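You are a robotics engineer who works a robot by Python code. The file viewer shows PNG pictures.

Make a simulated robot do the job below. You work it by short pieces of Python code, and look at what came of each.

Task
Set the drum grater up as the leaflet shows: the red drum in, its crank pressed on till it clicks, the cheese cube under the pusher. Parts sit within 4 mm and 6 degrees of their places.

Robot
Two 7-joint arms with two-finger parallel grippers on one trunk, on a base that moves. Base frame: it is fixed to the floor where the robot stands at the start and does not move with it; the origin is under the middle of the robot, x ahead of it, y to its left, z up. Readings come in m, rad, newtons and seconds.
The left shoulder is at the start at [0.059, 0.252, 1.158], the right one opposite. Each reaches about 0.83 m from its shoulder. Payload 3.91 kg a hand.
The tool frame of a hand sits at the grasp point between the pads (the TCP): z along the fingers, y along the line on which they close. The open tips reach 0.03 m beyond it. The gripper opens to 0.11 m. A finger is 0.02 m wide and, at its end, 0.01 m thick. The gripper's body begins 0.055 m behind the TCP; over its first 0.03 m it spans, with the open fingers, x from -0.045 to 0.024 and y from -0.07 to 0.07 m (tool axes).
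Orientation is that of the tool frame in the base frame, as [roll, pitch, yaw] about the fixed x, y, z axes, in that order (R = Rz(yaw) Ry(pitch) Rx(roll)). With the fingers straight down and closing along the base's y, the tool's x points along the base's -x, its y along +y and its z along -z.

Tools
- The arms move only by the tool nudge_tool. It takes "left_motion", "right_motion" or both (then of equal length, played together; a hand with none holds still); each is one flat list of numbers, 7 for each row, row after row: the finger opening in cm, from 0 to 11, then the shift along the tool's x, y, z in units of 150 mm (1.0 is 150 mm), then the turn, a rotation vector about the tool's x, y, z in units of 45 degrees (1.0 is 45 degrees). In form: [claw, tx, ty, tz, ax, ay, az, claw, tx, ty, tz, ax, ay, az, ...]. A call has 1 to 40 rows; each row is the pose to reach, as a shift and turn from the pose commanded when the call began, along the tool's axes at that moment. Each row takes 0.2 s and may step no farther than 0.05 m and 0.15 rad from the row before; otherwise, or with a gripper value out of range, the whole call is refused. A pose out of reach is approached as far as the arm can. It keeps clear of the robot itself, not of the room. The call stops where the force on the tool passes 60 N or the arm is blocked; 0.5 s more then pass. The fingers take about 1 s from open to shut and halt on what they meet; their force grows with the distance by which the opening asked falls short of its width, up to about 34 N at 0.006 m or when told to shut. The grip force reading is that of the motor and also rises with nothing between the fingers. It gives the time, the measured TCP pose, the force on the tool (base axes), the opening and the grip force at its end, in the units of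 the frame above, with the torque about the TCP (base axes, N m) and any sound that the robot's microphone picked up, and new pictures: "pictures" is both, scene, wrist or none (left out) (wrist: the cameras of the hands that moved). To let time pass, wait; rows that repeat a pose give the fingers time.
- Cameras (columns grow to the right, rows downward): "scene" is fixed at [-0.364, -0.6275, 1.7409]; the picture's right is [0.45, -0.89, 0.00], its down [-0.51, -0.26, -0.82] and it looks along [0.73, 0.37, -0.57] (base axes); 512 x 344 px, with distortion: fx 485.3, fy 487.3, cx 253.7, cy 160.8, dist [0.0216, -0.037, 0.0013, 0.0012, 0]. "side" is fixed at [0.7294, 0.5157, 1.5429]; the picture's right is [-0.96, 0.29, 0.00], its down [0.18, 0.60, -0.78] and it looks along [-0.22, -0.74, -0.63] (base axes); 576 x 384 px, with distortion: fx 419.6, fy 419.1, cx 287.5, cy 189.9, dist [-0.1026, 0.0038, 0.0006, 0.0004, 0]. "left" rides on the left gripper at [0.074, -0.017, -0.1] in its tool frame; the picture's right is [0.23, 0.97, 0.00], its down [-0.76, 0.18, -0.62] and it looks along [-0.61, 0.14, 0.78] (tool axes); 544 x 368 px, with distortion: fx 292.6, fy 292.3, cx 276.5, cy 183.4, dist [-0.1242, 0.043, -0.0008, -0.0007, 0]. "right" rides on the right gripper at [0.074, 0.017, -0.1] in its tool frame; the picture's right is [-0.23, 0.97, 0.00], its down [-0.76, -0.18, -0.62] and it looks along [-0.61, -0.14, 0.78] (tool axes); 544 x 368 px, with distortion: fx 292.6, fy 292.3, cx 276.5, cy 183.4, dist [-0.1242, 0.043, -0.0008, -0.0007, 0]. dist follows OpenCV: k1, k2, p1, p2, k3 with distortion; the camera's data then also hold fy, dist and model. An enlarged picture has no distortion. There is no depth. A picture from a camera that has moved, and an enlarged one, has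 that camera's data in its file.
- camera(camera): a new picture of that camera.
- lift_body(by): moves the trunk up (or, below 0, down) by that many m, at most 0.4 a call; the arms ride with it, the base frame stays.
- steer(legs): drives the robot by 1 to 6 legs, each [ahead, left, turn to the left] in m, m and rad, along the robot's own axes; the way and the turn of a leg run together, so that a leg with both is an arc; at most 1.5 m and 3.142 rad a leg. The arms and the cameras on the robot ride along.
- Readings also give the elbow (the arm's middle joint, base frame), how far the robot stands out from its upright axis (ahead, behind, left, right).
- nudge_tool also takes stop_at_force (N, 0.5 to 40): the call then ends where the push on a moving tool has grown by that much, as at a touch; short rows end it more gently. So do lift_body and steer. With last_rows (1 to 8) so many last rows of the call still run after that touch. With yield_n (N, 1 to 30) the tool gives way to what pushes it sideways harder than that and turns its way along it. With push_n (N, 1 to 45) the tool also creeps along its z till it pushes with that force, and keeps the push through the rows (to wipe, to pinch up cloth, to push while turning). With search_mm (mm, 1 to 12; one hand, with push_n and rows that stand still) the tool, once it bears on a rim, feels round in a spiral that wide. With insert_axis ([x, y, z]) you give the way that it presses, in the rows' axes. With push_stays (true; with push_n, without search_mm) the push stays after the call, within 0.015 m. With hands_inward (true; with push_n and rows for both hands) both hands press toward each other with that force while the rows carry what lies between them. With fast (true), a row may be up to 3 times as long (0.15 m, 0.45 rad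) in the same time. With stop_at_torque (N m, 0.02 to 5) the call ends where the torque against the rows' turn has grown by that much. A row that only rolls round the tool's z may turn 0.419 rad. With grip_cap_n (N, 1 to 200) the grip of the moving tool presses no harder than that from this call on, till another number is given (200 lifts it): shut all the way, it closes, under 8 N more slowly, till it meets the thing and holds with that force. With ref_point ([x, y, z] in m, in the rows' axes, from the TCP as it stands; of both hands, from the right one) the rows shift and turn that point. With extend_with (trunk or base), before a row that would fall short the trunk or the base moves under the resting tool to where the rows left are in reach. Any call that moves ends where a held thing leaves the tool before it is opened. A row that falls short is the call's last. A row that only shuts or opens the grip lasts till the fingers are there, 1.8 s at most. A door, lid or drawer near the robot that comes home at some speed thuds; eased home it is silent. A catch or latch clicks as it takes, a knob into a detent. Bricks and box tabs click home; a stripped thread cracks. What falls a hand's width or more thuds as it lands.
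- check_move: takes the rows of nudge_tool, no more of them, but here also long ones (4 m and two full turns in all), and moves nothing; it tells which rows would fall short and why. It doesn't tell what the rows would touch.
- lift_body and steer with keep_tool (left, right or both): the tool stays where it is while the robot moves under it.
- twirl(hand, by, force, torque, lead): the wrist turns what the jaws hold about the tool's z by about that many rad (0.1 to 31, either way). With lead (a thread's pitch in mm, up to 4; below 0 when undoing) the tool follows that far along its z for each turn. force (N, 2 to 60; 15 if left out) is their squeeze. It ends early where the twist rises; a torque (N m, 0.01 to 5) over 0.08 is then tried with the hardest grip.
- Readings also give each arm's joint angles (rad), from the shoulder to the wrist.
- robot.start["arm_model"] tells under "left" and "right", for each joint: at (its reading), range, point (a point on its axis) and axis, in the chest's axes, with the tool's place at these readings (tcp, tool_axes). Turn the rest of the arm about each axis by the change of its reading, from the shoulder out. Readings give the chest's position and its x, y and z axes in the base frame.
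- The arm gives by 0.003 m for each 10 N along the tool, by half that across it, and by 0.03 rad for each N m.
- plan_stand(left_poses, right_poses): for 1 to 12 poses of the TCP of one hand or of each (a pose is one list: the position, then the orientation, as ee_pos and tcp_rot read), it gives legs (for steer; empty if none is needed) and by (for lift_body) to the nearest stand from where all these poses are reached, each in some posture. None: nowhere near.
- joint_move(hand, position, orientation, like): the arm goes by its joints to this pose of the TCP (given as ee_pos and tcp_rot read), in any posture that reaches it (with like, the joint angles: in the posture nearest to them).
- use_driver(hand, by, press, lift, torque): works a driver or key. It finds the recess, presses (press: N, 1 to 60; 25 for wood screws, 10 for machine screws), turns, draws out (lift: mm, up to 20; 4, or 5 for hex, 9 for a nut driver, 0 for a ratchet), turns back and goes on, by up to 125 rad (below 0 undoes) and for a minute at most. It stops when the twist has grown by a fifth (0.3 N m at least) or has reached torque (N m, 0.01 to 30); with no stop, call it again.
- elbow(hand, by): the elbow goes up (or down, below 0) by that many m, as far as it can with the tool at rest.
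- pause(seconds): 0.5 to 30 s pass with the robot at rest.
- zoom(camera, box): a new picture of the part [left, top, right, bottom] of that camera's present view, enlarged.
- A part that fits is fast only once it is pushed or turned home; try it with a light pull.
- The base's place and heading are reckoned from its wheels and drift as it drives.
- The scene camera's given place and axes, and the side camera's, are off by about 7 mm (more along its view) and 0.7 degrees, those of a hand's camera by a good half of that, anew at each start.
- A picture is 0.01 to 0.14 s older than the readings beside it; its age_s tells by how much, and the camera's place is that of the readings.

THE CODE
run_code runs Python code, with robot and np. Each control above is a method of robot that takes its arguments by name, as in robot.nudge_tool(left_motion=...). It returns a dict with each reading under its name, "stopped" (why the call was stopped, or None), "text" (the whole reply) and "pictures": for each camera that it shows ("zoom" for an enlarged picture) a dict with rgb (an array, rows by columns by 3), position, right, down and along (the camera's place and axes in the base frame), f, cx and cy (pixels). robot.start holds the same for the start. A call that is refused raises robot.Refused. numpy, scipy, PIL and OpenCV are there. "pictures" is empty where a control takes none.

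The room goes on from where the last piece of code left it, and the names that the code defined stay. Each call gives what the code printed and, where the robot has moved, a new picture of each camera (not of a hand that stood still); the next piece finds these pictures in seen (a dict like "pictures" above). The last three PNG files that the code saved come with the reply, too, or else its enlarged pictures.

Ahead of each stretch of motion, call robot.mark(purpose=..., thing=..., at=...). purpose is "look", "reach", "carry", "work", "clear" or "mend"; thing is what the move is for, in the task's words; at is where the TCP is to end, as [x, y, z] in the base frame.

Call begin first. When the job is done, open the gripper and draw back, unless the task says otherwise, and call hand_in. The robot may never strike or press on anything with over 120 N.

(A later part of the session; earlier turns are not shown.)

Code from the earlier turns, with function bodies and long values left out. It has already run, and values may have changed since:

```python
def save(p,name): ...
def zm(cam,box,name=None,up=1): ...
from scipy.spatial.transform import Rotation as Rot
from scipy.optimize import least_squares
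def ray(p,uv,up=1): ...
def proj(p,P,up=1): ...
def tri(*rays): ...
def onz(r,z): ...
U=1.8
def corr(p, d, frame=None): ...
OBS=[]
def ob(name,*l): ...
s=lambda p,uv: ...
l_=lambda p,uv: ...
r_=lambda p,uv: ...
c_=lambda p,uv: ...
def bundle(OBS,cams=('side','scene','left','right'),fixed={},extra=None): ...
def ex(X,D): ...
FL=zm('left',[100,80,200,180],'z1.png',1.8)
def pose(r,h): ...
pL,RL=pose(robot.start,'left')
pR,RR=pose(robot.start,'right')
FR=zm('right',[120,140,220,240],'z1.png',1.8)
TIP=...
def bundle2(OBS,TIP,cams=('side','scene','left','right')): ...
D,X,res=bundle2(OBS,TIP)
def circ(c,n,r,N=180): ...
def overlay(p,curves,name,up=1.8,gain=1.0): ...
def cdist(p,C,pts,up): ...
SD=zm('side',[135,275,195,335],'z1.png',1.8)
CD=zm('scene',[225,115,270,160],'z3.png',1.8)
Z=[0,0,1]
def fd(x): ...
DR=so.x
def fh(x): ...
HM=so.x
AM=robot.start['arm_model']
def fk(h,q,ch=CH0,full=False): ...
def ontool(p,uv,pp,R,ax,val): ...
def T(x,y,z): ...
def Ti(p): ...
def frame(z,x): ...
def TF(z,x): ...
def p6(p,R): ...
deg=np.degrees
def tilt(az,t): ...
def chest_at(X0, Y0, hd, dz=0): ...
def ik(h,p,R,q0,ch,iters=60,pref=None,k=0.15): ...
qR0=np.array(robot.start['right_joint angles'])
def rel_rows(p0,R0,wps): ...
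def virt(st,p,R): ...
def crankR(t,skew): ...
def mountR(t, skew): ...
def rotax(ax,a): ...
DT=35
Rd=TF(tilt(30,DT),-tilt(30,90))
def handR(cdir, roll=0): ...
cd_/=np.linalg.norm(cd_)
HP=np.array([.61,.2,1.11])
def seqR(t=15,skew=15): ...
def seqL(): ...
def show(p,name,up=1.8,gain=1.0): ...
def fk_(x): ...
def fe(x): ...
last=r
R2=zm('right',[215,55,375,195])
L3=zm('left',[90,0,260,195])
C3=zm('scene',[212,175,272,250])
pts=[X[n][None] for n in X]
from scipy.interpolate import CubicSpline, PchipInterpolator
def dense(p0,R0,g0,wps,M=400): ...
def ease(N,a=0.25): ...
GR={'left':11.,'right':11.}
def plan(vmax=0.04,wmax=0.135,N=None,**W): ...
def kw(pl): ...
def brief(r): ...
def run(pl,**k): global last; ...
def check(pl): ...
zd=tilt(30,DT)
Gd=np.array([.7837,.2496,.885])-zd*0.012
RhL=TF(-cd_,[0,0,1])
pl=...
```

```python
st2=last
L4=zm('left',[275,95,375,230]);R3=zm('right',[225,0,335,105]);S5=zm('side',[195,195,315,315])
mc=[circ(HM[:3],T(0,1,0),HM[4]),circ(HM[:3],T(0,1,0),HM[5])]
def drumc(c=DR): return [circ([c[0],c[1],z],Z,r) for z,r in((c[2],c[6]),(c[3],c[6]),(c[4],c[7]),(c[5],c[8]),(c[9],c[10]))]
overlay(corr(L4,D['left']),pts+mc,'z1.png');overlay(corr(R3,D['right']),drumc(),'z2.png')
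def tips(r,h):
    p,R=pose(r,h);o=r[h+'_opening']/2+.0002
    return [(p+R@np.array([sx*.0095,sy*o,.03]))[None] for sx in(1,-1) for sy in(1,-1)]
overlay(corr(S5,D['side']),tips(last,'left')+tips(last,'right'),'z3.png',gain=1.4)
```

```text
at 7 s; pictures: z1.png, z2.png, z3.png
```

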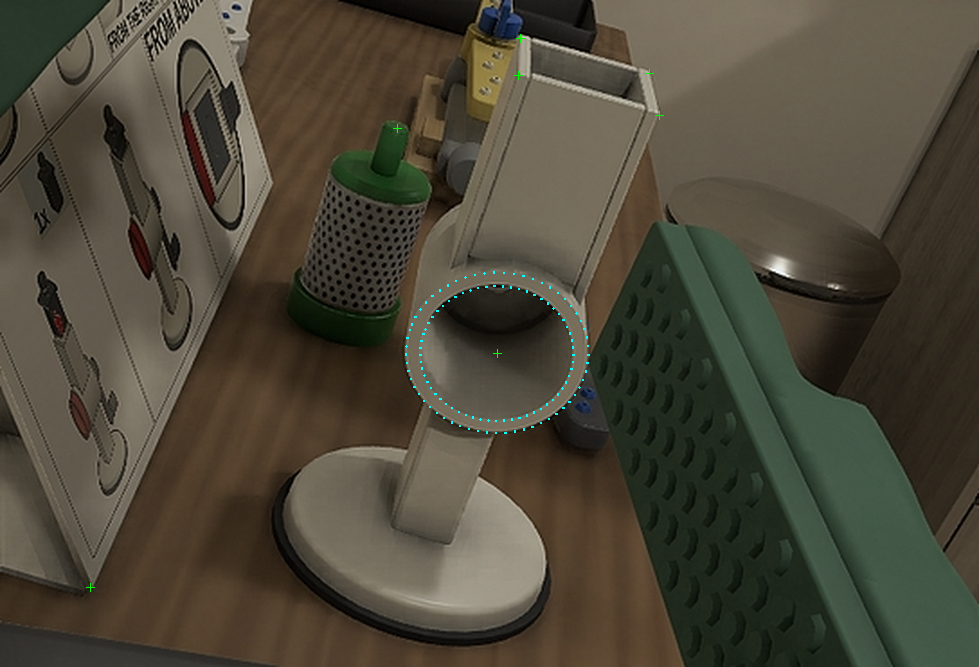

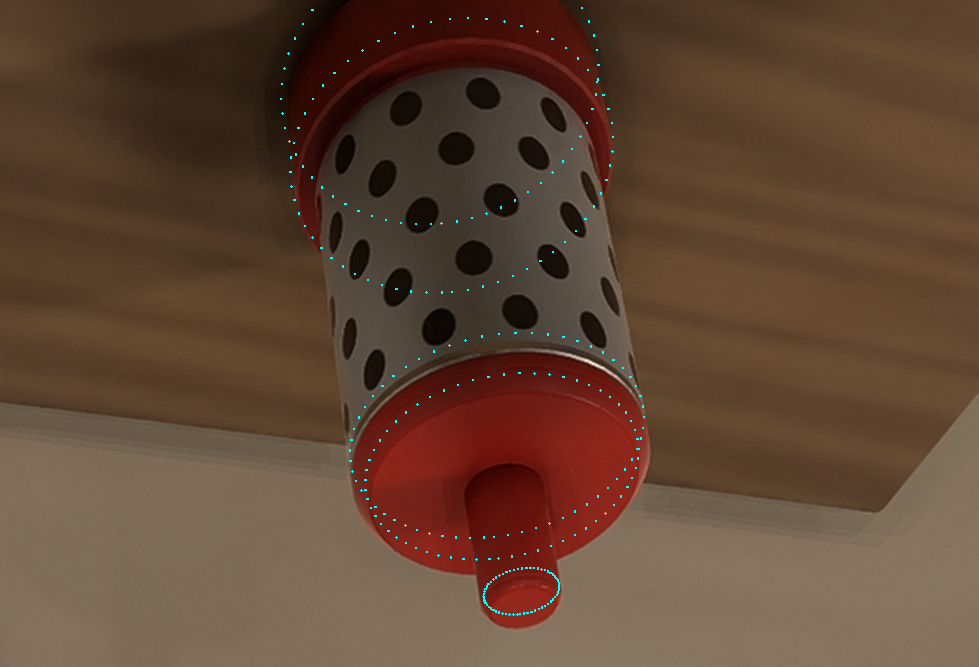

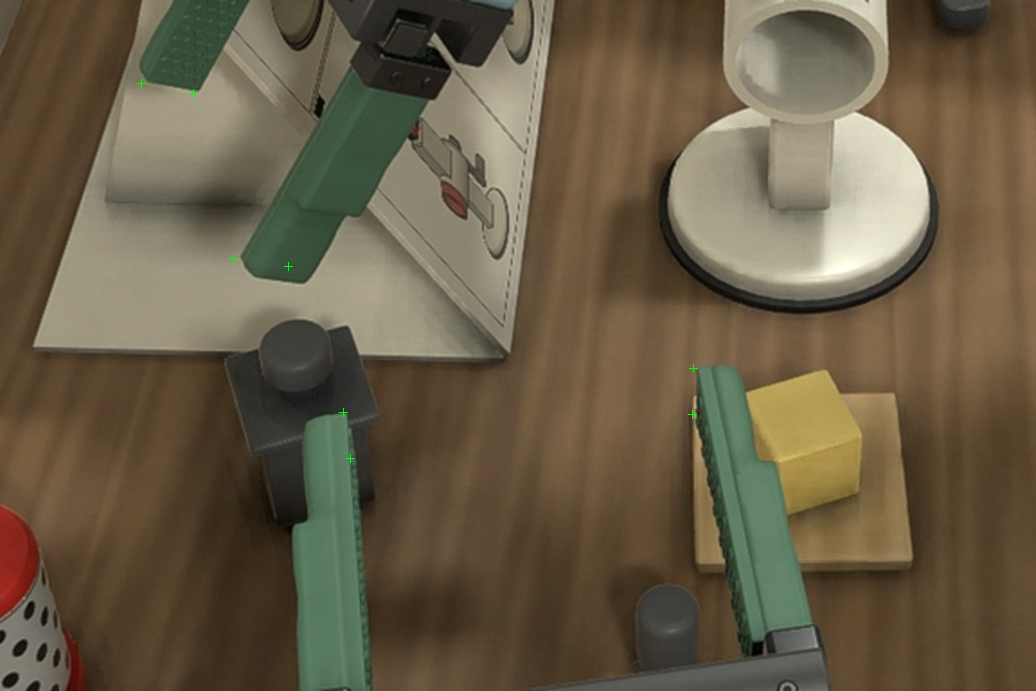

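```python
OB2=[(n,c,p,uv,up,0) for n,c,p,uv,up in OBS if n not in('redcap',)]
def ob2(cam,p,st,up=U,**k):
    for n,uv in k.items(): OB2.append((n,cam,p,np.array(uv,float),up,st))
ob2('right',R2,1,b1=(623,121),b2=(625,326),b3=(853,96),b4=(834,305),c1=(690,233),c2=(722,316),c3=(813,277),c4=(786,192),h1=(181,487),h2=(378,478),h3=(211,634),h4=(387,627),leaf=(567,490))
ob2('left',L3,1,b2=(297,22),b4=(477,92),hub=(689,93),knob=(554,167),pknob=(303,391),bluetip=(654,513),redtip=(467,633),leaf=(249,168))
ob2('left',L4,1,h1=(650,71),h2=(659,113),h3=(522,37),h4=(519,75),greentip=(395,127),mouth=(497,351))
ob2('right',R3,1,redtip=(521,606),redcap=(507,486))
ob2('side',SD,0,redtip=(410,106),redcap=(435,193))
ob2('scene',CD,0,redcap=(479,163))
ob2('scene',C3,0,hole=(543,224))
TP2=[(c,p,uv,(pL,RL) if h=='L' else (pR,RR),(sx,sy),.11,0) for c,p,uv,h,sx,sy in TIP]
print(proj(corr(S5,D['side']),np.concatenate(tips(st2,'left')+tips(st2,'right')),U))
TP2+=[('side',S5,(347,414),pose(st2,'left'),(1,-1),.0832,1),('side',S5,(699,367),pose(st2,'left'),(1,1),.0832,1),
      ('side',S5,(146,84),pose(st2,'right'),(-1,-1),.086,1),('side',S5,(194,90),pose(st2,'right'),(1,-1),.086,1),('side',S5,(240,261),pose(st2,'right'),(-1,1),.086,1)]
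PIV=np.array([.5,0,0])
def o2w(o): 
    R=Rot.from_euler('z',o[2]).as_matrix();return R,PIV+np.array([o[0],o[1],0])-R@PIV
def movecam(p,R,t):
    q=dict(p);q['position']=R@p['position']+t
    for k in('right','down','along'):q[k]=R@p[k]
    return q
def bundle3(cams=('side','scene','left','right')):
    names=sorted({o[0] for o in OB2});nc=4
    X0=[X[n] if n in X else (tri(*[ray(o[2],o[3],o[4]) for o in OB2 if o[0]==n])[0] if n!='hole' else T(.5095,-.044,.9372)) for n in names]
    def un(x): return {c:x[6*i:6*i+6] for i,c in enumerate(cams)},x[24:27],x[27:30],dict(zip(names,x[30:].reshape(-1,3)))
    def f(x):
        D,tp,od,Xx=un(x);Ro,to=o2w(od);r=[];cache={}
        def cam(c,p,st):
            if id(p) not in cache:
                q=corr(p,D[c]);cache[id(p)]=movecam(q,Ro,to) if st and c in('left','right') else q
            return cache[id(p)]
        for n,c,p,uv,up,st in OB2:
            q=cam(c,p,st);sig=np.hypot(1.5,0.0003*p['f']*up/np.linalg.norm(Xx[n]-p['position']))
            r+=list((proj(q,Xx[n],up)[0]-uv)/sig)
        for c,p,uv,(pp,R),(sx,sy),op,st in TP2:
            P=pp+R@np.array([sx*tp[0],sy*(op/2+tp[1]),tp[2]])
            if st:P=Ro@P+to
            r+=list((proj(cam(c,p,st),P,U)[0]-uv)/3.0)
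        for c in cams:
            k=1 if c in('side','scene') else .55
            r+=list(D[c][:3]/(np.array([.004,.004,.007])*k))+list(D[c][3:]/(0.008*k))
        r+=list((tp-[.0095,0,.03])/[.001,.0005,.001])+list(od/[.005,.005,.01])+list(ex(Xx,D))
        r+=list((Xx['redtip']-Xx['redcap'])[:2]/.0003)+[(Xx['hole'][2]-Xx['mouth'][2])/.0003,(Ti(Xx['hole']-Xx['mouth'])[0])/.0007]
        return np.array(r)
    sol=least_squares(f,np.r_[np.concatenate([D[c] for c in cams]),[.0095,0,.03],0,0,0,np.ravel(X0)],x_scale=0.01,loss='soft_l1')
    Dn,tp,od,Xn=un(sol.x);print('cost',sol.cost,'tip',tp,'odo',od)
    rr=sol.fun[:2*len(OB2)].reshape(-1,2);print([(o[0],o[1],np.round(e,1).tolist()) for o,e in zip(OB2,rr) if np.abs(e).max()>1.8])
    print(np.round(sol.fun[2*len(OB2):2*len(OB2)+2*len(TP2)].reshape(-1,2),1).tolist())
    return Dn,od,Xn
D,OD,X=bundle3()
def W2O(P):
    Ro,to=o2w(OD);return Ro.T@(np.array(P)-to)
def cc(p,c):
    q=corr(p,D[c])
    if c in('side','scene'):
        Ro,to=o2w(OD);q=movecam(q,Ro.T,-Ro.T@to)
    return q
for c in D: print(c,D[c][:3]*1000,deg(D[c][3:]))
for n in X: print(n,Ti(W2O(X[n])))
```

```text
[[693.4485 368.7657]
 [343.724  412.3911]
 [692.4759 414.7154]
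 [350.8405 458.1754]
 [288.5092 266.6657]
 [193.9741  93.9479]
 [233.7955 258.7238]
 [141.9834  83.7377]]
cost 35.35349381285499 tip [0.0095 0.0004 0.0298] odo [-0.0011  0.0001  0.0018]
[('h3', 'side', [2.2, 0.0]), ('knob', 'left', [-1.9, 0.4])]
[[0.4, -0.4], [-0.5, 1.5], [0.3, -0.2], [0.1, -0.3], [-0.3, -0.3], [-0.4, -0.1], [0.1, 0.1], [0.3, 0.2], [-0.1, -0.5], [0.0, 0.6], [-0.3, -0.6], [-0.3, -0.1], [0.3, -0.0], [0.2, -0.0], [0.0, 0.8], [-0.5, 0.0], [0.9, 1.4], [-0.9, -0.4]]
side [ 1.3882 -0.1884  3.9559] [-0.026   0.1133 -0.0316]
scene [ 1.0914  4.5724 11.3984] [-0.7575  0.0663 -0.1464]
left [ 1.1844  1.0168 -1.9847] [-0.2573 -0.1671 -0.1657]
right [-2.3897 -2.4439 -5.7036] [ 0.2888 -0.1902 -0.0655]
b1 [0.4733 0.1024 0.83  ]
b2 [0.5508 0.1063 0.83  ]
b3 [0.4692 0.1802 0.83  ]
b4 [0.547  0.1848 0.8299]
bluetip [0.6696 0.3219 0.9316]
c1 [0.5008 0.1217 0.8645]
c2 [0.5318 0.1349 0.8647]
c3 [0.5187 0.1653 0.8646]
c4 [0.4882 0.1523 0.8647]
greentip [ 0.5641 -0.1902  0.9312]
h1 [ 0.4866 -0.0284  1.0307]
h2 [0.4867 0.0189 1.0306]
h3 [ 0.533  -0.0275  1.0301]
h4 [0.5334 0.0186 1.03  ]
hole [ 0.5095 -0.0445  0.9382]
hub [0.5065 0.2767 0.8428]
knob [0.5547 0.2301 0.8657]
leaf [0.6252 0.0863 0.8291]
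mouth [0.5098 0.0305 0.9382]
pknob [0.6922 0.1461 0.8988]
redcap [0.7844 0.25   0.9087]
redtip [0.7843 0.2499 0.932 ]
at 7 s; pictures: none, as the robot has not moved
```

```python
DC=np.array([.7844,.2500,.886])
Gd=DC-zd*0.012
robot.mark(purpose='reach',thing='red drum',at=[float(v) for v in T(*Gd)])
pl=plan(vmax=0.028,right=[(T(*Gd),Rd,7.5)])
pl['right']+= [(T(*Gd),Rd,0)]
r=run(pl)
```

```text
stopped: None clock 10.0
left T [0.5764 0.3716 1.0932] z [ 0.1967 -0.9758  0.0956] x [-0.0174  0.0941  0.9954] F(T) [ 0.4 -0.1 -0.8] tq [-0.02 -0.03 -0.02] open 0.0832 grip 0.1 
   q [1.656, 1.044, -1.365, 1.735, -0.005, 0.881, -1.731] elbow [0.257 0.68  1.102]
right T [0.7803 0.2461 0.8956] z [ 0.4966  0.2823 -0.8208] x [-0.7081 -0.4151 -0.5712] F(T) [ 1.1 -0.4 -0.6] tq [ 0.03 -0.01 -0.02] open 0.0514 grip 33.4 
   q [1.833, 0.126, -1.637, 1.096, -2.11, 0.956, -2.344] elbow [ 0.535 -0.075  1.103]
["right joints allow a turn about the tool's z of: [5.76, -0.698]"]
at 10 s; pictures: scene, right, side
```

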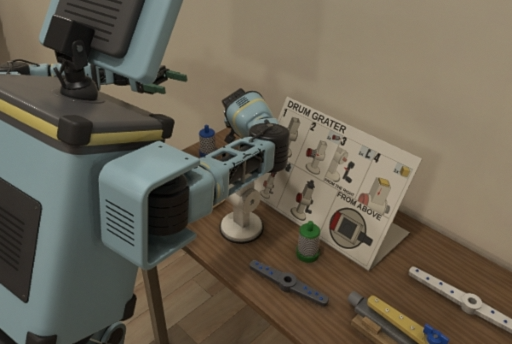

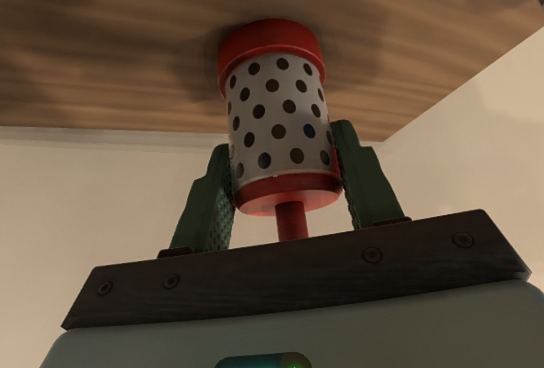

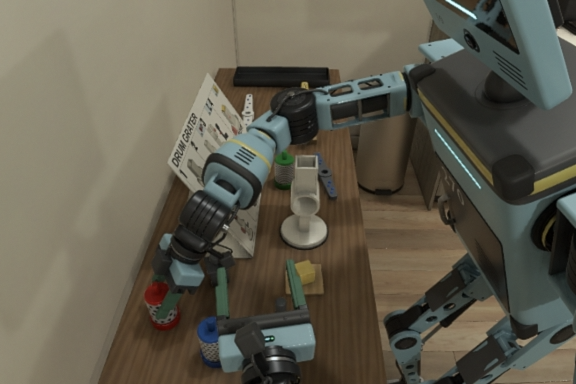

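```python
st3=last
R4=zm('right',[190,0,380,250]);
def drum_model(o,a):
    # o: centre of the collar's end, a: toward the shaft
    return [circ(o+a*z,a,r) for z,r in((0,.0295),(.017,.0295),(.017,.0255),(.0778,.0255),(.084,.0233),(.084,.0063),(.1075,.0063))]
o_=T(.7844,.25,.8240)
overlay(cc(R4,'right'),drum_model(o_,np.array([0,0,1.])),'z1.png',gain=1.5)
p_,R_=pose(last,'right');DinR=(R_.T@(o_-p_),R_.T@np.array([0,0,1.]));print(DinR)
def chest(r): return np.array(r['chest position'],float),np.array(r['chest axes'],float).T
print(chest(last))
def track(h,q,path,ch,k=0.,pref=None,Wt=None,sub=3):
    q=np.array(q,float);out=[];lo,hi=np.array(AM[h]['range']).T;Wi=np.eye(7) if Wt is None else np.diag(Wt)
    for p,R,*_ in path:
        for it in range(sub):
            P,RT,pts,axs=fk(h,q,ch,True)
            e=np.r_[p-P,0.2*Rot.from_matrix(R@RT.T).as_rotvec()]
            J=np.r_[np.cross(axs,P-pts).T,0.2*axs.T];Jp=Wi@J.T@np.linalg.inv(J@Wi@J.T+1e-5*np.eye(6))
            q=q+Jp@e
            if k and it==0: q=q+(np.eye(7)-Jp@J)@(pref-q)*k
            q=np.clip(q,lo,hi)
        out.append((q.copy(),fk(h,q,ch,True)[2]))
    return out
def lin(a,b,n):
    f=dense(*a,0,[(*b,0)]);P,R,_=f(np.linspace(0,1,n+1)[1:]);return list(zip(P,R))
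ch=chest(last)
pa=(np.array([0.3844,-0.095,1.199]),Rot.from_euler('xyz',[3.141,0.001,2.991]).as_matrix())
for k,pref in((0,None),(.05,qR0),(.3,qR0),(.05,np.array(AM['right']['range']).mean(1)),(.3,np.array(AM['right']['range']).mean(1))):
    o=track('right',qR0,lin(pa,pose(st2,'right'),21),ch,k,pref);o2=track('right',st2['right_joint angles'],lin(pose(st2,'right'),pose(st3,'right'),10),ch,k,pref)
    print(k,np.round(o[-1][0],2),Ti(o[-1][1][3]),np.round(o2[-1][0],2),Ti(o2[-1][1][3]))
print(st2['right_joint angles'],st3['right_joint angles'])
```

```text
(array([0.0364, 0.0017, 0.0619]), array([-0.5712, -0.0062, -0.8208]))
(array([0.1814, 0.0746, 1.168 ]), array([[ 0.899 ,  0.1515,  0.4109],
       [-0.1378,  0.9885, -0.063 ],
       [-0.4158,  0.    ,  0.9095]]))
0 [ 1.89  0.39 -1.27  1.76 -2.13  1.49 -2.19] [ 0.5395 -0.16    1.1327] [ 1.83  0.13 -1.64  1.09 -2.11  0.95 -2.35] [ 0.5355 -0.0723  1.1021]
0.05 [ 1.95  0.4  -1.35  1.76 -2.09  1.44 -2.16] [ 0.5399 -0.1643  1.1502] [ 1.83  0.13 -1.64  1.09 -2.1   0.95 -2.35] [ 0.5356 -0.0722  1.1028]
0.3 [ 2.03  0.42 -1.45  1.76 -2.03  1.36 -2.12] [ 0.5392 -0.1682  1.173 ] [ 1.85  0.12 -1.68  1.09 -2.08  0.93 -2.34] [ 0.5363 -0.0716  1.1077]
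0.05 [ 2.01  0.41 -1.43  1.76 -2.04  1.38 -2.13] [ 0.5395 -0.1675  1.1682] [ 1.87  0.12 -1.71  1.09 -2.06  0.92 -2.33] [ 0.5369 -0.071   1.112 ]
0.3 [ 2.11  0.42 -1.55  1.76 -1.98  1.29 -2.09] [ 0.5371 -0.1701  1.1964] [ 1.92  0.11 -1.81  1.09 -1.99  0.86 -2.29] [ 0.5383 -0.0679  1.1272]
[2.094, 0.421, -1.522, 1.759, -1.988, 1.311, -2.098] [1.833, 0.126, -1.637, 1.096, -2.11, 0.956, -2.344]
at 10 s; pictures: z1.png
```

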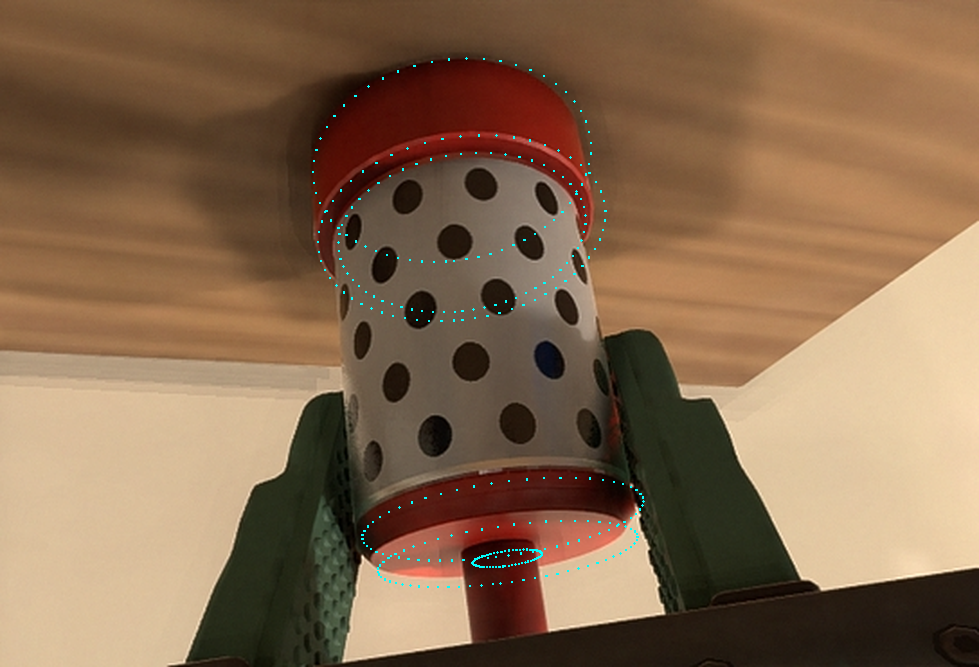

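```python
DinR=(np.array([0.0364,0,0.0615]),np.array([-0.5712,0,-0.8208]))
def track(h,q,path,ch,sub=3):
    q=np.array(q,float);out=[];lo,hi=np.array(AM[h]['range']).T
    for p,R,*_ in path:
        for it in range(sub):
            P,RT,pts,axs=fk(h,q,ch,True)
            e=np.r_[p-P,0.2*Rot.from_matrix(R@RT.T).as_rotvec()]
            J=np.r_[np.cross(axs,P-pts).T,0.2*axs.T];Jp=J.T@np.linalg.inv(J@J.T+1e-5*np.eye(6))
            g=(np.clip(q,lo+.4,hi-.4)-q)*0.5
            q=np.clip(q+Jp@e+(np.eye(7)-Jp@J)@g,lo,hi)
        out.append((q.copy(),fk(h,q,ch,True)[2]))
    return out
BOX={'chute':((.486,-.029,.82),(.534,.019,1.031)),'housing':((.478,-.045,.82),(.542,.031,.97)),'green':((.539,-.216,.82),(.589,-.165,.909)),'gshaft':((.557,-.197,.82),(.571,-.184,.932)),
 'blue':((.644,.297,.82),(.695,.347,.932)),'pusher':((.662,.116,.82),(.722,.176,.899)),'cheese':((.488,.121,.82),(.532,.166,.865)),'table':((.369,-1,.78),(.87,.4,.824)),'wall':((.87,-1,0),(1,1,2))}
def dbox(P,b):
    return np.linalg.norm(np.maximum(0,np.maximum(np.array(b[0])-P,P-np.array(b[1]))),axis=1)
LEAF=np.array([[.624+(.79-.624)*s,y,.824+(1.085-.824)*s] for s in np.linspace(0,1,16) for y in np.linspace(-.335,.088,22)])
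def spheres(h,p,R,pts,g):
    S=[];sy=-1 if h=='left' else 1
    for s in np.linspace(0,1,8): S.append((pts[1]+(pts[3]-pts[1])*s,.05,'upper'));S.append((pts[3]+(pts[5]-pts[3])*s,.055,'fore'))
    L=[((0,0,-.19),.052,'wrist'),((0,0,-.125),.042,'flange'),((.078,.017*sy,-.108),.022,'cam'),((-.028,0,-.078),.024,'prot')]
    for y in(-.036,0,.036):
        for z in(-.072,-.088):L.append(((0,y,z),.028,'body'))
    for y in(-1,1):
        for z in(.02,0,-.02,-.04):L.append(((0,y*(g/200+.007),z),.012,'finger'))
    return S+[(p+R@np.array(v),r,n) for v,r,n in L]
def audit(pl,skip=(),q0=None):
    ch=chest(last);SS={};ends={}
    for h,path in pl.items():
        tr=track(h,(q0 or {}).get(h,last[h+'_joint angles']),path,ch);best={};SS[h]=[]
        lo,hi=np.array(AM[h]['range']).T
        for i,((p,R,g),(q,pts)) in enumerate(zip(path,tr)):
            S=spheres(h,p,R,pts,max(g,last[h+'_opening']*100 if g==0 else g));P=np.array([Ti(s[0]) for s in S]);rr=np.array([s[1] for s in S]);SS[h].append((P,rr,S))
            for n in list(BOX)+['leaf']:
                if n in skip: continue
                d=(dbox(P,BOX[n]) if n!='leaf' else np.linalg.norm(P[:,None]-LEAF,axis=2).min(1))-rr;j=d.argmin()
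                if n not in best or d[j]<best[n][0]:best[n]=(round(float(d[j]),3),S[j][2],i)
        Q=np.array([t[0] for t in tr]);m=np.minimum(Q-lo,hi-Q);ends[h]=Q[-1]
        print(h,{k:v for k,v in best.items() if v[0]<.07},'margin %.2f j%d'%(m.min(),m.min(0).argmin()+1),'end elbow',np.round(Ti(tr[-1][1][3]),3),np.round(Q[-1],2))
    if len(SS)==2:
        b=(9,)
        for i,(A,B) in enumerate(zip(SS['left'],SS['right'])):
            d=np.linalg.norm(A[0][:,None]-B[0],axis=2)-A[1][:,None]-B[1];j,k=np.unravel_index(d.argmin(),d.shape)
            if d.min()<b[0]:b=(round(float(d.min()),3),A[2][j][2],B[2][k][2],i)
        print('between arms',b)
    return ends
pl_,Rl_=pose(last,'left');aH=Rl_[:,2];E=pl_+aH*0.016
def right_for(E,a,roll):
    c=-Ti(a);b=np.cross([0,0,1.],c);b/=np.linalg.norm(b);b=rotax(c,roll)@b
    th=np.arctan2(-DinR[1][0],-DinR[1][2])
    R=TF(c*np.cos(th)-b*np.sin(th),c*np.sin(th)+b*np.cos(th));return E-R@DinR[0],R
p_,R_=pose(last,'right')
for roll in(15,35):
    ph,Rh=right_for(E,aH,roll);print(Ti(ph),Ti(Rh[:,2]),Ti(Rh[:,0]),Rh@DinR[1]-aH)
    Rmid=Rot.from_matrix([R_,Rh]).mean([.35,.65]).as_matrix()
    pl=plan(right=[(p_+T(-.005,-.003,.06),R_,0),(T(.70,.215,1.075),Rmid,0),(ph+aH*0.055,Rh,0),(ph,Rh,0)])
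    audit(pl)
    print(np.array([Rl_.T@(p+R@DinR[0]-pl_) for p,R,g in pl['right'][-10:]]))
check(pl)
```

```text
[0.5885 0.2856 1.1029] [ 0.3822  0.8961 -0.2257] [-0.8936  0.4206  0.1568] [ 0.  0. -0.]
right {'chute': (-0.014, 'fore', 24), 'housing': (0.034, 'fore', 24), 'green': (0.054, 'fore', 24), 'gshaft': (0.043, 'fore', 24), 'blue': (0.03, 'body', 0), 'pusher': (0.029, 'cam', 0), 'table': (0.048, 'finger', 0), 'wall': (0.052, 'finger', 0), 'leaf': (0.058, 'body', 10)} margin 0.33 j5 end elbow [ 0.506 -0.163  1.012] [ 1.47  0.37 -1.04  2.05 -2.53  0.84 -0.84]
[[-0.0596 -0.0817  0.1107]
 [-0.0425 -0.0615  0.1062]
 [-0.0251 -0.0375  0.0989]
 [-0.0103 -0.0158  0.0893]
 [-0.0016 -0.0024  0.0775]
 [ 0.0005  0.0008  0.0644]
 [ 0.0009  0.0018  0.0476]
 [ 0.0007  0.0017  0.0323]
 [ 0.0003  0.0008  0.0215]
 [-0.     -0.      0.016 ]]
[0.5893 0.2859 1.1045] [ 0.3034  0.8627 -0.4046] [-0.7804  0.4687  0.414 ] [ 0.  0. -0.]
right {'chute': (0.016, 'fore', 0), 'blue': (0.03, 'body', 0), 'pusher': (0.028, 'cam', 0), 'table': (0.048, 'finger', 0), 'wall': (0.052, 'finger', 0), 'leaf': (0.06, 'fore', 0)} margin 0.45 j4 end elbow [ 0.527 -0.166  1.07 ] [ 1.67  0.4  -1.14  1.98 -2.24  0.91 -0.59]
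[[-0.051  -0.0689  0.109 ]
 [-0.0345 -0.0486  0.1036]
 [-0.0189 -0.0274  0.0959]
 [-0.0068 -0.01    0.086 ]
 [-0.0007 -0.001   0.0749]
 [ 0.0006  0.0009  0.0619]
 [ 0.0008  0.0017  0.0457]
 [ 0.0006  0.0015  0.0313]
 [ 0.0003  0.0007  0.0212]
 [-0.     -0.      0.016 ]]
27 rows: every row is in reach
at 10 s; pictures: scene, side
```

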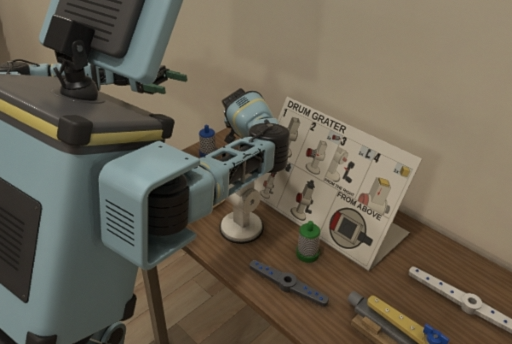

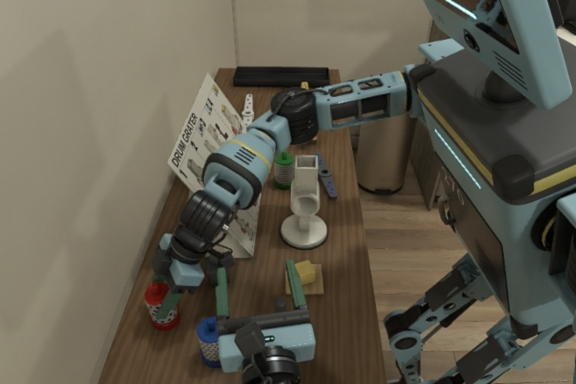

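```python
def plan_from(start,vmax=0.04,wmax=0.135,**W):
    F={h:dense(*start[h],w) for h,w in W.items()}
    for n in range(2,60):
        u=np.r_[0,ease(n)];ok=True;out={}
        for h,f in F.items():
            P,R,G=f(u);Rr=Rot.from_matrix(R)
            if np.linalg.norm(np.diff(P,axis=0),axis=1).max()>vmax or (Rr[:-1].inv()*Rr[1:]).magnitude().max()>wmax: ok=False
            out[h]=list(zip(P[1:],R[1:],G[1:]))
        if ok: return out
for roll in(45,60,75):
    ph,Rh=right_for(E,aH,roll);print('roll',roll,Ti(ph),Ti(Rh[:,2]),Ti(Rh[:,0]))
    Rmid=Rot.from_matrix([R_,Rh]).mean([.4,.6]).as_matrix()
    pl=plan(right=[(p_+T(-.005,-.003,.06),R_,0),(T(.70,.215,1.075),Rmid,0),(ph+aH*0.055,Rh,0),(ph,Rh,0)])
    print(len(pl['right']));e=audit(pl);audit({'right':pl['right'][8:]},q0={'right':track('right',last['right_joint angles'],pl['right'][:8],chest(last))[-1][0]})
    Rc=crankR(15,15)
    p2=plan_from({'right':(ph,Rh,7)},right=[(ph+aH*.06,Rh,7),(T(.52,.26,1.0),Rc,5),(T(.50,.28,.857),Rc,5)])
    audit(p2,skip=('table',),q0=e)
```

```text
roll 45 [0.5898 0.2861 1.1052] [ 0.2421  0.8429 -0.4806] [-0.6923  0.4971  0.5231]
28
right {'chute': (0.016, 'fore', 0), 'blue': (0.03, 'body', 0), 'pusher': (0.028, 'cam', 0), 'table': (0.048, 'finger', 0), 'wall': (0.052, 'finger', 0), 'leaf': (0.06, 'fore', 0)} margin 0.51 j4 end elbow [ 0.533 -0.164  1.09 ] [ 1.74  0.39 -1.16  1.93 -2.08  0.93 -0.53]
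right {'chute': (0.049, 'fore', 19), 'leaf': (0.066, 'body', 2)} margin 0.51 j4 end elbow [ 0.533 -0.164  1.09 ] [ 1.74  0.39 -1.16  1.93 -2.08  0.93 -0.53]
right {'chute': (0.026, 'fore', 28), 'cheese': (0.068, 'finger', 24)} margin 0.27 j2 end elbow [0.515 0.01  1.115] [ 1.89 -0.13 -1.82  1.54 -1.86  1.53 -0.74]
roll 60 [0.5909 0.2864 1.1061] [ 0.1279  0.811  -0.5709] [-0.5281  0.5429  0.653 ]
30
right {'chute': (0.016, 'fore', 0), 'blue': (0.03, 'body', 0), 'pusher': (0.028, 'cam', 0), 'table': (0.048, 'finger', 0), 'wall': (0.052, 'finger', 0), 'leaf': (0.06, 'fore', 0)} margin 0.53 j2 end elbow [ 0.537 -0.157  1.112] [ 1.81  0.38 -1.18  1.83 -1.82  0.97 -0.47]
right {'chute': (0.065, 'fore', 21), 'leaf': (0.068, 'body', 2)} margin 0.61 j4 end elbow [ 0.537 -0.157  1.112] [ 1.81  0.38 -1.18  1.83 -1.82  0.97 -0.47]
right {'chute': (0.026, 'fore', 28), 'cheese': (0.068, 'finger', 24)} margin 0.27 j2 end elbow [0.515 0.01  1.116] [ 1.89 -0.13 -1.82  1.54 -1.86  1.53 -0.74]
roll 75 [0.5921 0.2867 1.1066] [-0.0061  0.7784 -0.6277] [-0.3356  0.5897  0.7346]
32
right {'chute': (0.016, 'fore', 0), 'blue': (0.03, 'body', 0), 'pusher': (0.028, 'cam', 0), 'table': (0.047, 'finger', 0), 'wall': (0.052, 'finger', 0), 'leaf': (0.06, 'fore', 0)} margin 0.53 j2 end elbow [ 0.54  -0.147  1.122] [ 1.85  0.35 -1.18  1.71 -1.59  1.04 -0.43]
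right {} margin 0.60 j2 end elbow [ 0.54  -0.147  1.122] [ 1.85  0.35 -1.18  1.71 -1.59  1.04 -0.43]
right {'chute': (0.027, 'fore', 28), 'cheese': (0.068, 'finger', 24)} margin 0.27 j2 end elbow [0.515 0.01  1.117] [ 1.89 -0.13 -1.82  1.54 -1.86  1.52 -0.74]
at 10 s; pictures: none, as the robot has not moved
```

```python
ph,Rh=right_for(E,aH,50)
Rmid=Rot.from_matrix([R_,Rh]).mean([.4,.6]).as_matrix()
pl=plan(right=[(p_+T(-.005,-.003,.06),R_,0),(T(.70,.215,1.075),Rmid,0),(ph+aH*0.06,Rh,0),(ph,Rh,0)])
c_txt=robot.check_move(**kw(pl))['text'];print(c_txt)
assert 'every row' in c_txt
robot.mark(purpose='carry',thing='red drum',at=[float(v) for v in ph])
r=run(pl);st4=last
L5=zm('left',[150,40,420,260]);S6=zm('side',[205,215,315,335])
p_,R_=pose(last,'right');dm=drum_model(p_+R_@DinR[0],R_@DinR[1])
overlay(cc(L5,'left'),dm,'z1.png',gain=1.2);overlay(cc(S6,'side'),dm+tips(last,'left'),'z2.png',gain=1.3)
pl_,Rl_=pose(last,'left');print(Rl_.T@(p_+R_@DinR[0]-pl_),Rl_.T@R_@DinR[1])
```

```text
every row is in reach
stopped: None clock 16.3
left T [0.5764 0.3716 1.0932] z [ 0.1967 -0.9758  0.0956] x [-0.0174  0.0941  0.9954] F(T) [-0.1 -0.7 -0.1] tq [ 0.04  0.03 -0.02] open 0.0832 grip 0.2 
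   q [1.662, 1.045, -1.363, 1.738, -0.007, 0.88, -1.728] elbow [0.256 0.68  1.098]
right T [0.5896 0.2877 1.1071] z [ 0.2132  0.8341 -0.5088] x [-0.6385  0.5131  0.5737] F(T) [ 0.  -0.3 -0.6] tq [-0.03 -0.    0.03] open 0.0514 grip 33.5 
   q [1.792, 0.391, -1.187, 1.902, -1.993, 0.929, -0.476] elbow [ 0.535 -0.164  1.104]
["right joints allow a turn about the tool's z of: [4.014, -4.014]"]
[ 0.0021 -0.0003  0.0146] [-0.0058  0.0072  0.9999]
at 16 s; pictures: scene, right, side, z1.png, z2.png
```

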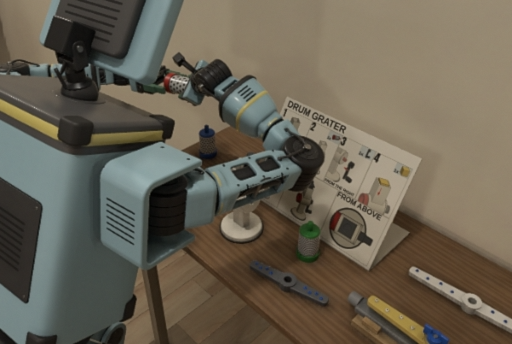

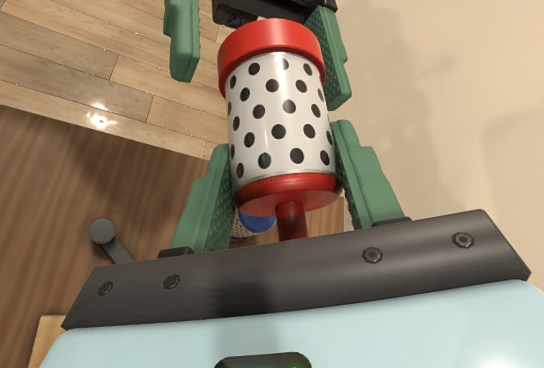

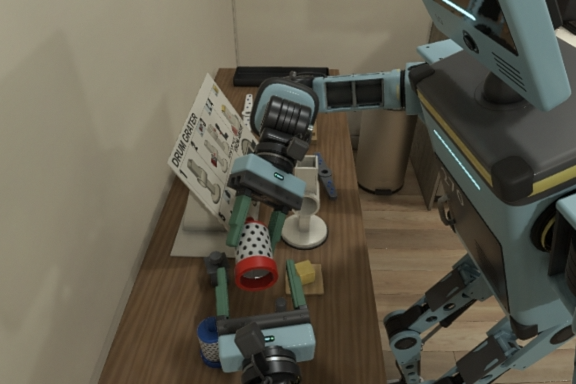

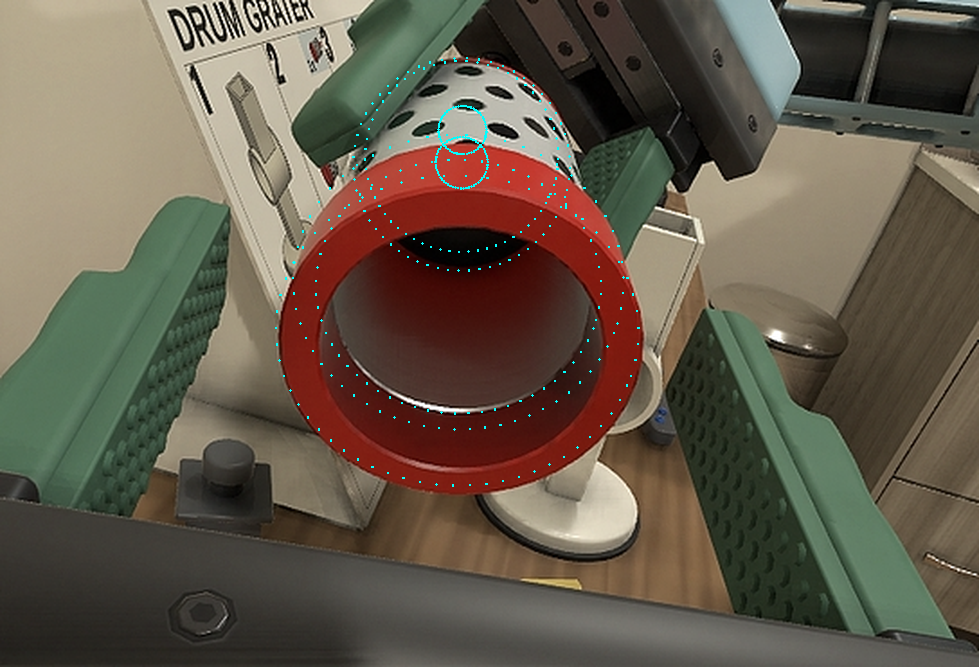

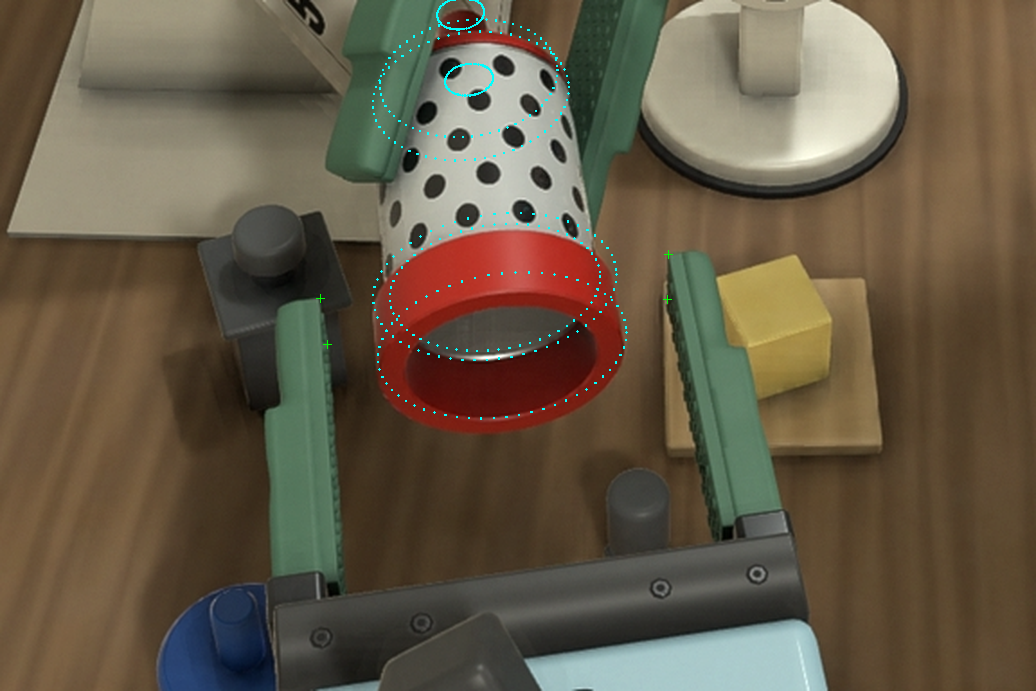

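```python
l5=cc(L5,'left');s6=cc(S6,'side')
def fdr(x):
    o=pl_+Rl_@x[:3];a=Rl_@np.array([x[3],x[4],1.]);a/=np.linalg.norm(a);rc,hc=x[5],x[6];r=[]
    r+=cdist(l5,circ(o,a,rc),[(280,345),(300,262),(350,215),(410,193),(470,189),(540,203),(600,245),(636,310),(641,360),(610,430),(540,482),(460,494),(380,477),(315,425)],U)
    r+=cdist(l5,circ(o+a*hc,a,rc),[(380,163),(430,146),(480,143),(530,152),(580,182)],U)
    r+=cdist(s6,circ(o,a,rc),[(378,365),(400,325),(450,300),(505,292),(560,298),(610,322),(627,350),(600,395),(550,423),(490,433),(430,425),(390,400)],U)
    r+=cdist(s6,circ(o+a*hc,a,rc),[(390,268),(440,240),(500,230),(560,235),(600,254)],U)
    r+=cdist(s6,circ(o+a*.0778,a,.0255),[(450,48),(490,42),(530,49)],U)
    r+=cdist(l5,circ(o+a*.0778,a,.0255),[(440,62),(470,58),(510,68)],U)
    return r+[x[3]/.01,x[4]/.01]
so=least_squares(fdr,[0,0,.015,0,0,.0295,.017],x_scale=.01,loss='soft_l1');print(so.x,np.round(so.fun,1))
o=pl_+Rl_@so.x[:3];a=Rl_@np.array([so.x[3],so.x[4],1.])
overlay(l5,drum_model(o,a),'z1.png',gain=1.2)
R5=zm('right',[140,0,400,250]);overlay(cc(R5,'right'),drum_model(o,a)+tips(last,'left'),'z2.png')
print(R_.T@(o-p_),R_.T@a)
```

```text
[ 0.0039 -0.0004  0.009  -0.0033  0.0362  0.0284  0.0179] [ 1.9 -0.7 -0.   2.   2.3 -0.9 -0.5  0.6 -0.6  0.5 -0.8  1.3  0.9  4.   2.4  2.   0.5 -2.8 -3.4 -5.7 -7.  -3.9 -0.3  2.4  2.2 -1.6  0.7 -1.4 -2.  -3.  -3.9
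 -6.7 -2.1  1.4  0.9 -0.4 -0.3 -0.8  0.6 -0.8 -0.2  3.1 -0.3  3.6]
[0.0407 0.0012 0.0654] [-0.5544 -0.0206 -0.8328]
at 16 s; pictures: z1.png, z2.png
```

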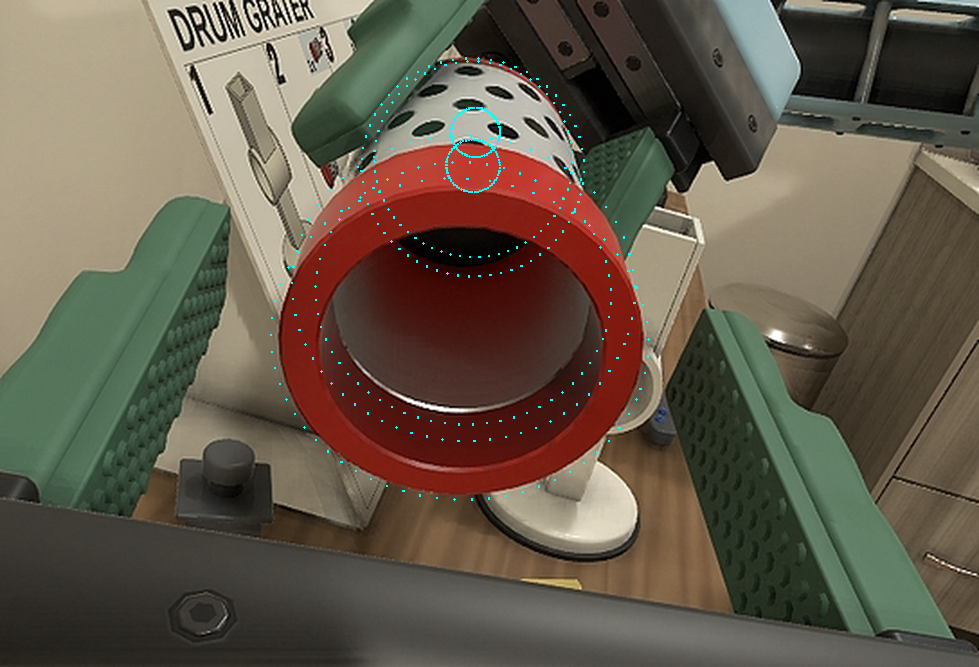

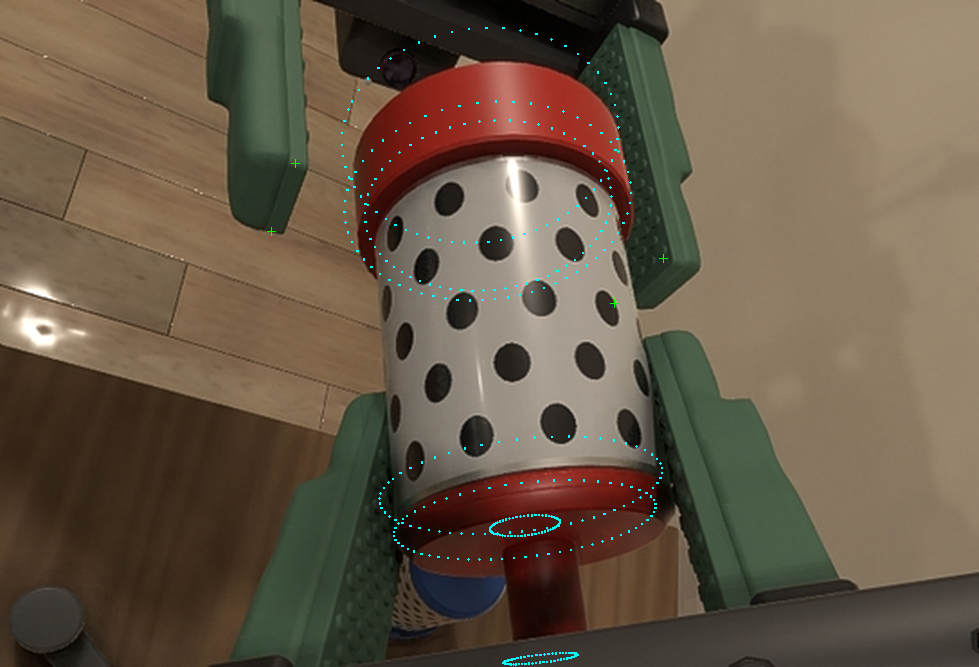

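```python
rr=robot.camera(camera='side');print(rr['text'])
S6b=zm('side',[205,185,315,315]);C4=zm('scene',[150,55,215,115]);L5b=zm('left',[150,40,420,260])
overlay(cc(S6b,'side'),dm+tips(last,'left')+tips(last,'right'),'z1.png',gain=1.3)
overlay(cc(C4,'scene'),dm+tips(last,'left')+tips(last,'right'),'z2.png',gain=1.3)
overlay(cc(L5b,'left'),dm+tips(last,'left')+tips(last,'right'),'z3.png',gain=1.2)
```

```text
taken
at 16 s; pictures: z1.png, z2.png, z3.png
```

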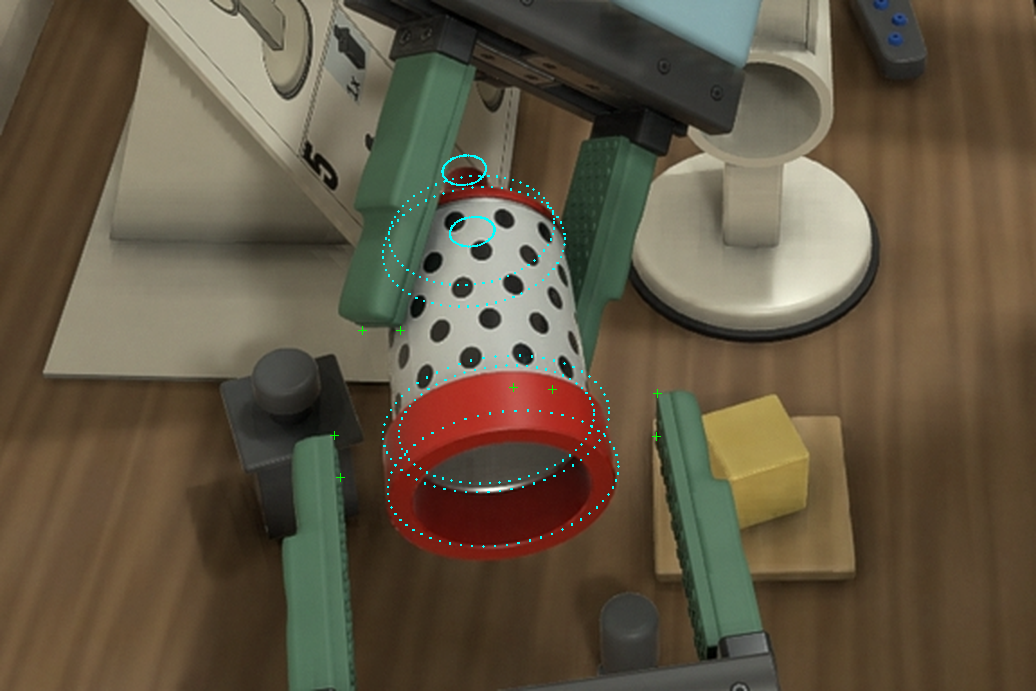

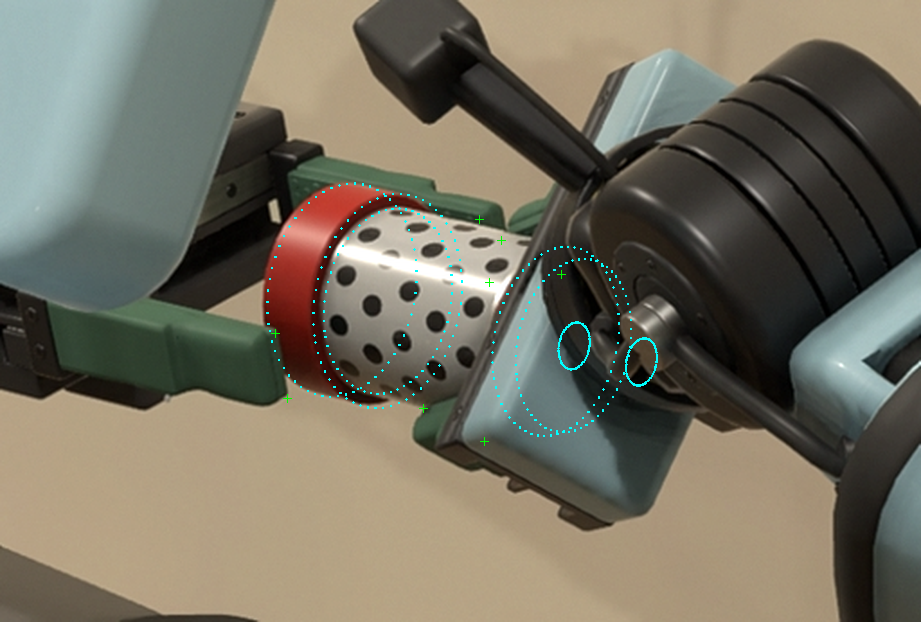

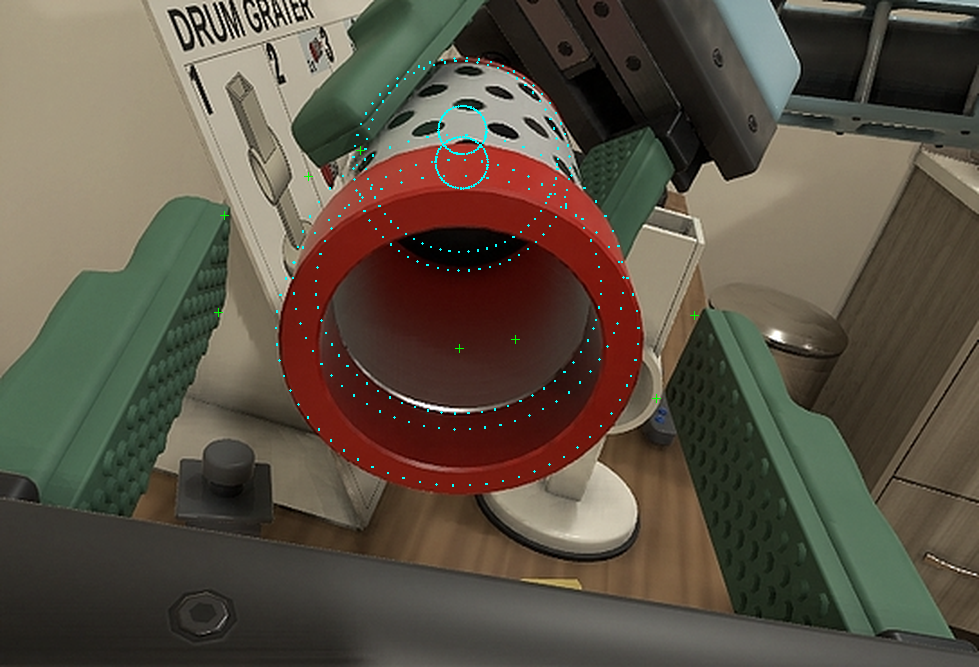

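```python
def camR(p):
    u,_,vt=np.linalg.svd(np.stack([p['right'],p['down'],p['along']],1));return u@vt
def mount(p,pp,R): return R.T@(p['position']-pp),R.T@camR(p)
for nm,p,r_,h in(('startL',robot.start['pictures']['left'],robot.start,'left'),('FL',FL,robot.start,'left'),('L4',L4,st2,'left'),('L5',L5,st4,'left'),('L5b',L5b,st4,'left'),('startR',robot.start['pictures']['right'],robot.start,'right'),('FR',FR,robot.start,'right'),('R3',R3,st2,'right'),('R4',R4,st3,'right'),('R5',R5,st4,'right')):
    t,R=mount(p,*pose(r_,h));print(nm,t,deg(Rot.from_matrix(R).as_rotvec()))
print(Ti(L5['position']),Ti(L5b['position']),Ti(L4['position']))
```

```text
startL [ 0.0737 -0.0185 -0.1005] [-32.5815 -25.7349  73.8357]
FL [ 0.0737 -0.0185 -0.1005] [-32.5815 -25.7349  73.8357]
L4 [ 0.0756 -0.0172 -0.1002] [-32.4429 -25.903   73.7112]
L5 [ 0.0756 -0.0175 -0.1002] [-32.5951 -25.7728  73.7606]
L5b [ 0.0756 -0.0175 -0.1002] [-32.5951 -25.7728  73.7606]
startR [ 0.0746  0.0164 -0.1017] [-27.3908 -34.4847  98.6086]
FR [ 0.0746  0.0164 -0.1017] [-27.3908 -34.4847  98.6086]
R3 [ 0.0736  0.0164 -0.1026] [-27.4849 -34.4062  98.6618]
R4 [ 0.0736  0.0165 -0.1024] [-27.2935 -34.5247  98.7637]
R5 [ 0.0728  0.0176 -0.1023] [-27.2581 -34.4249  98.7997]
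[0.5725 0.48   1.1588] [0.5725 0.48   1.1588] [0.5724 0.4799 1.1588]
at 16 s; pictures: none, as the robot has not moved
```

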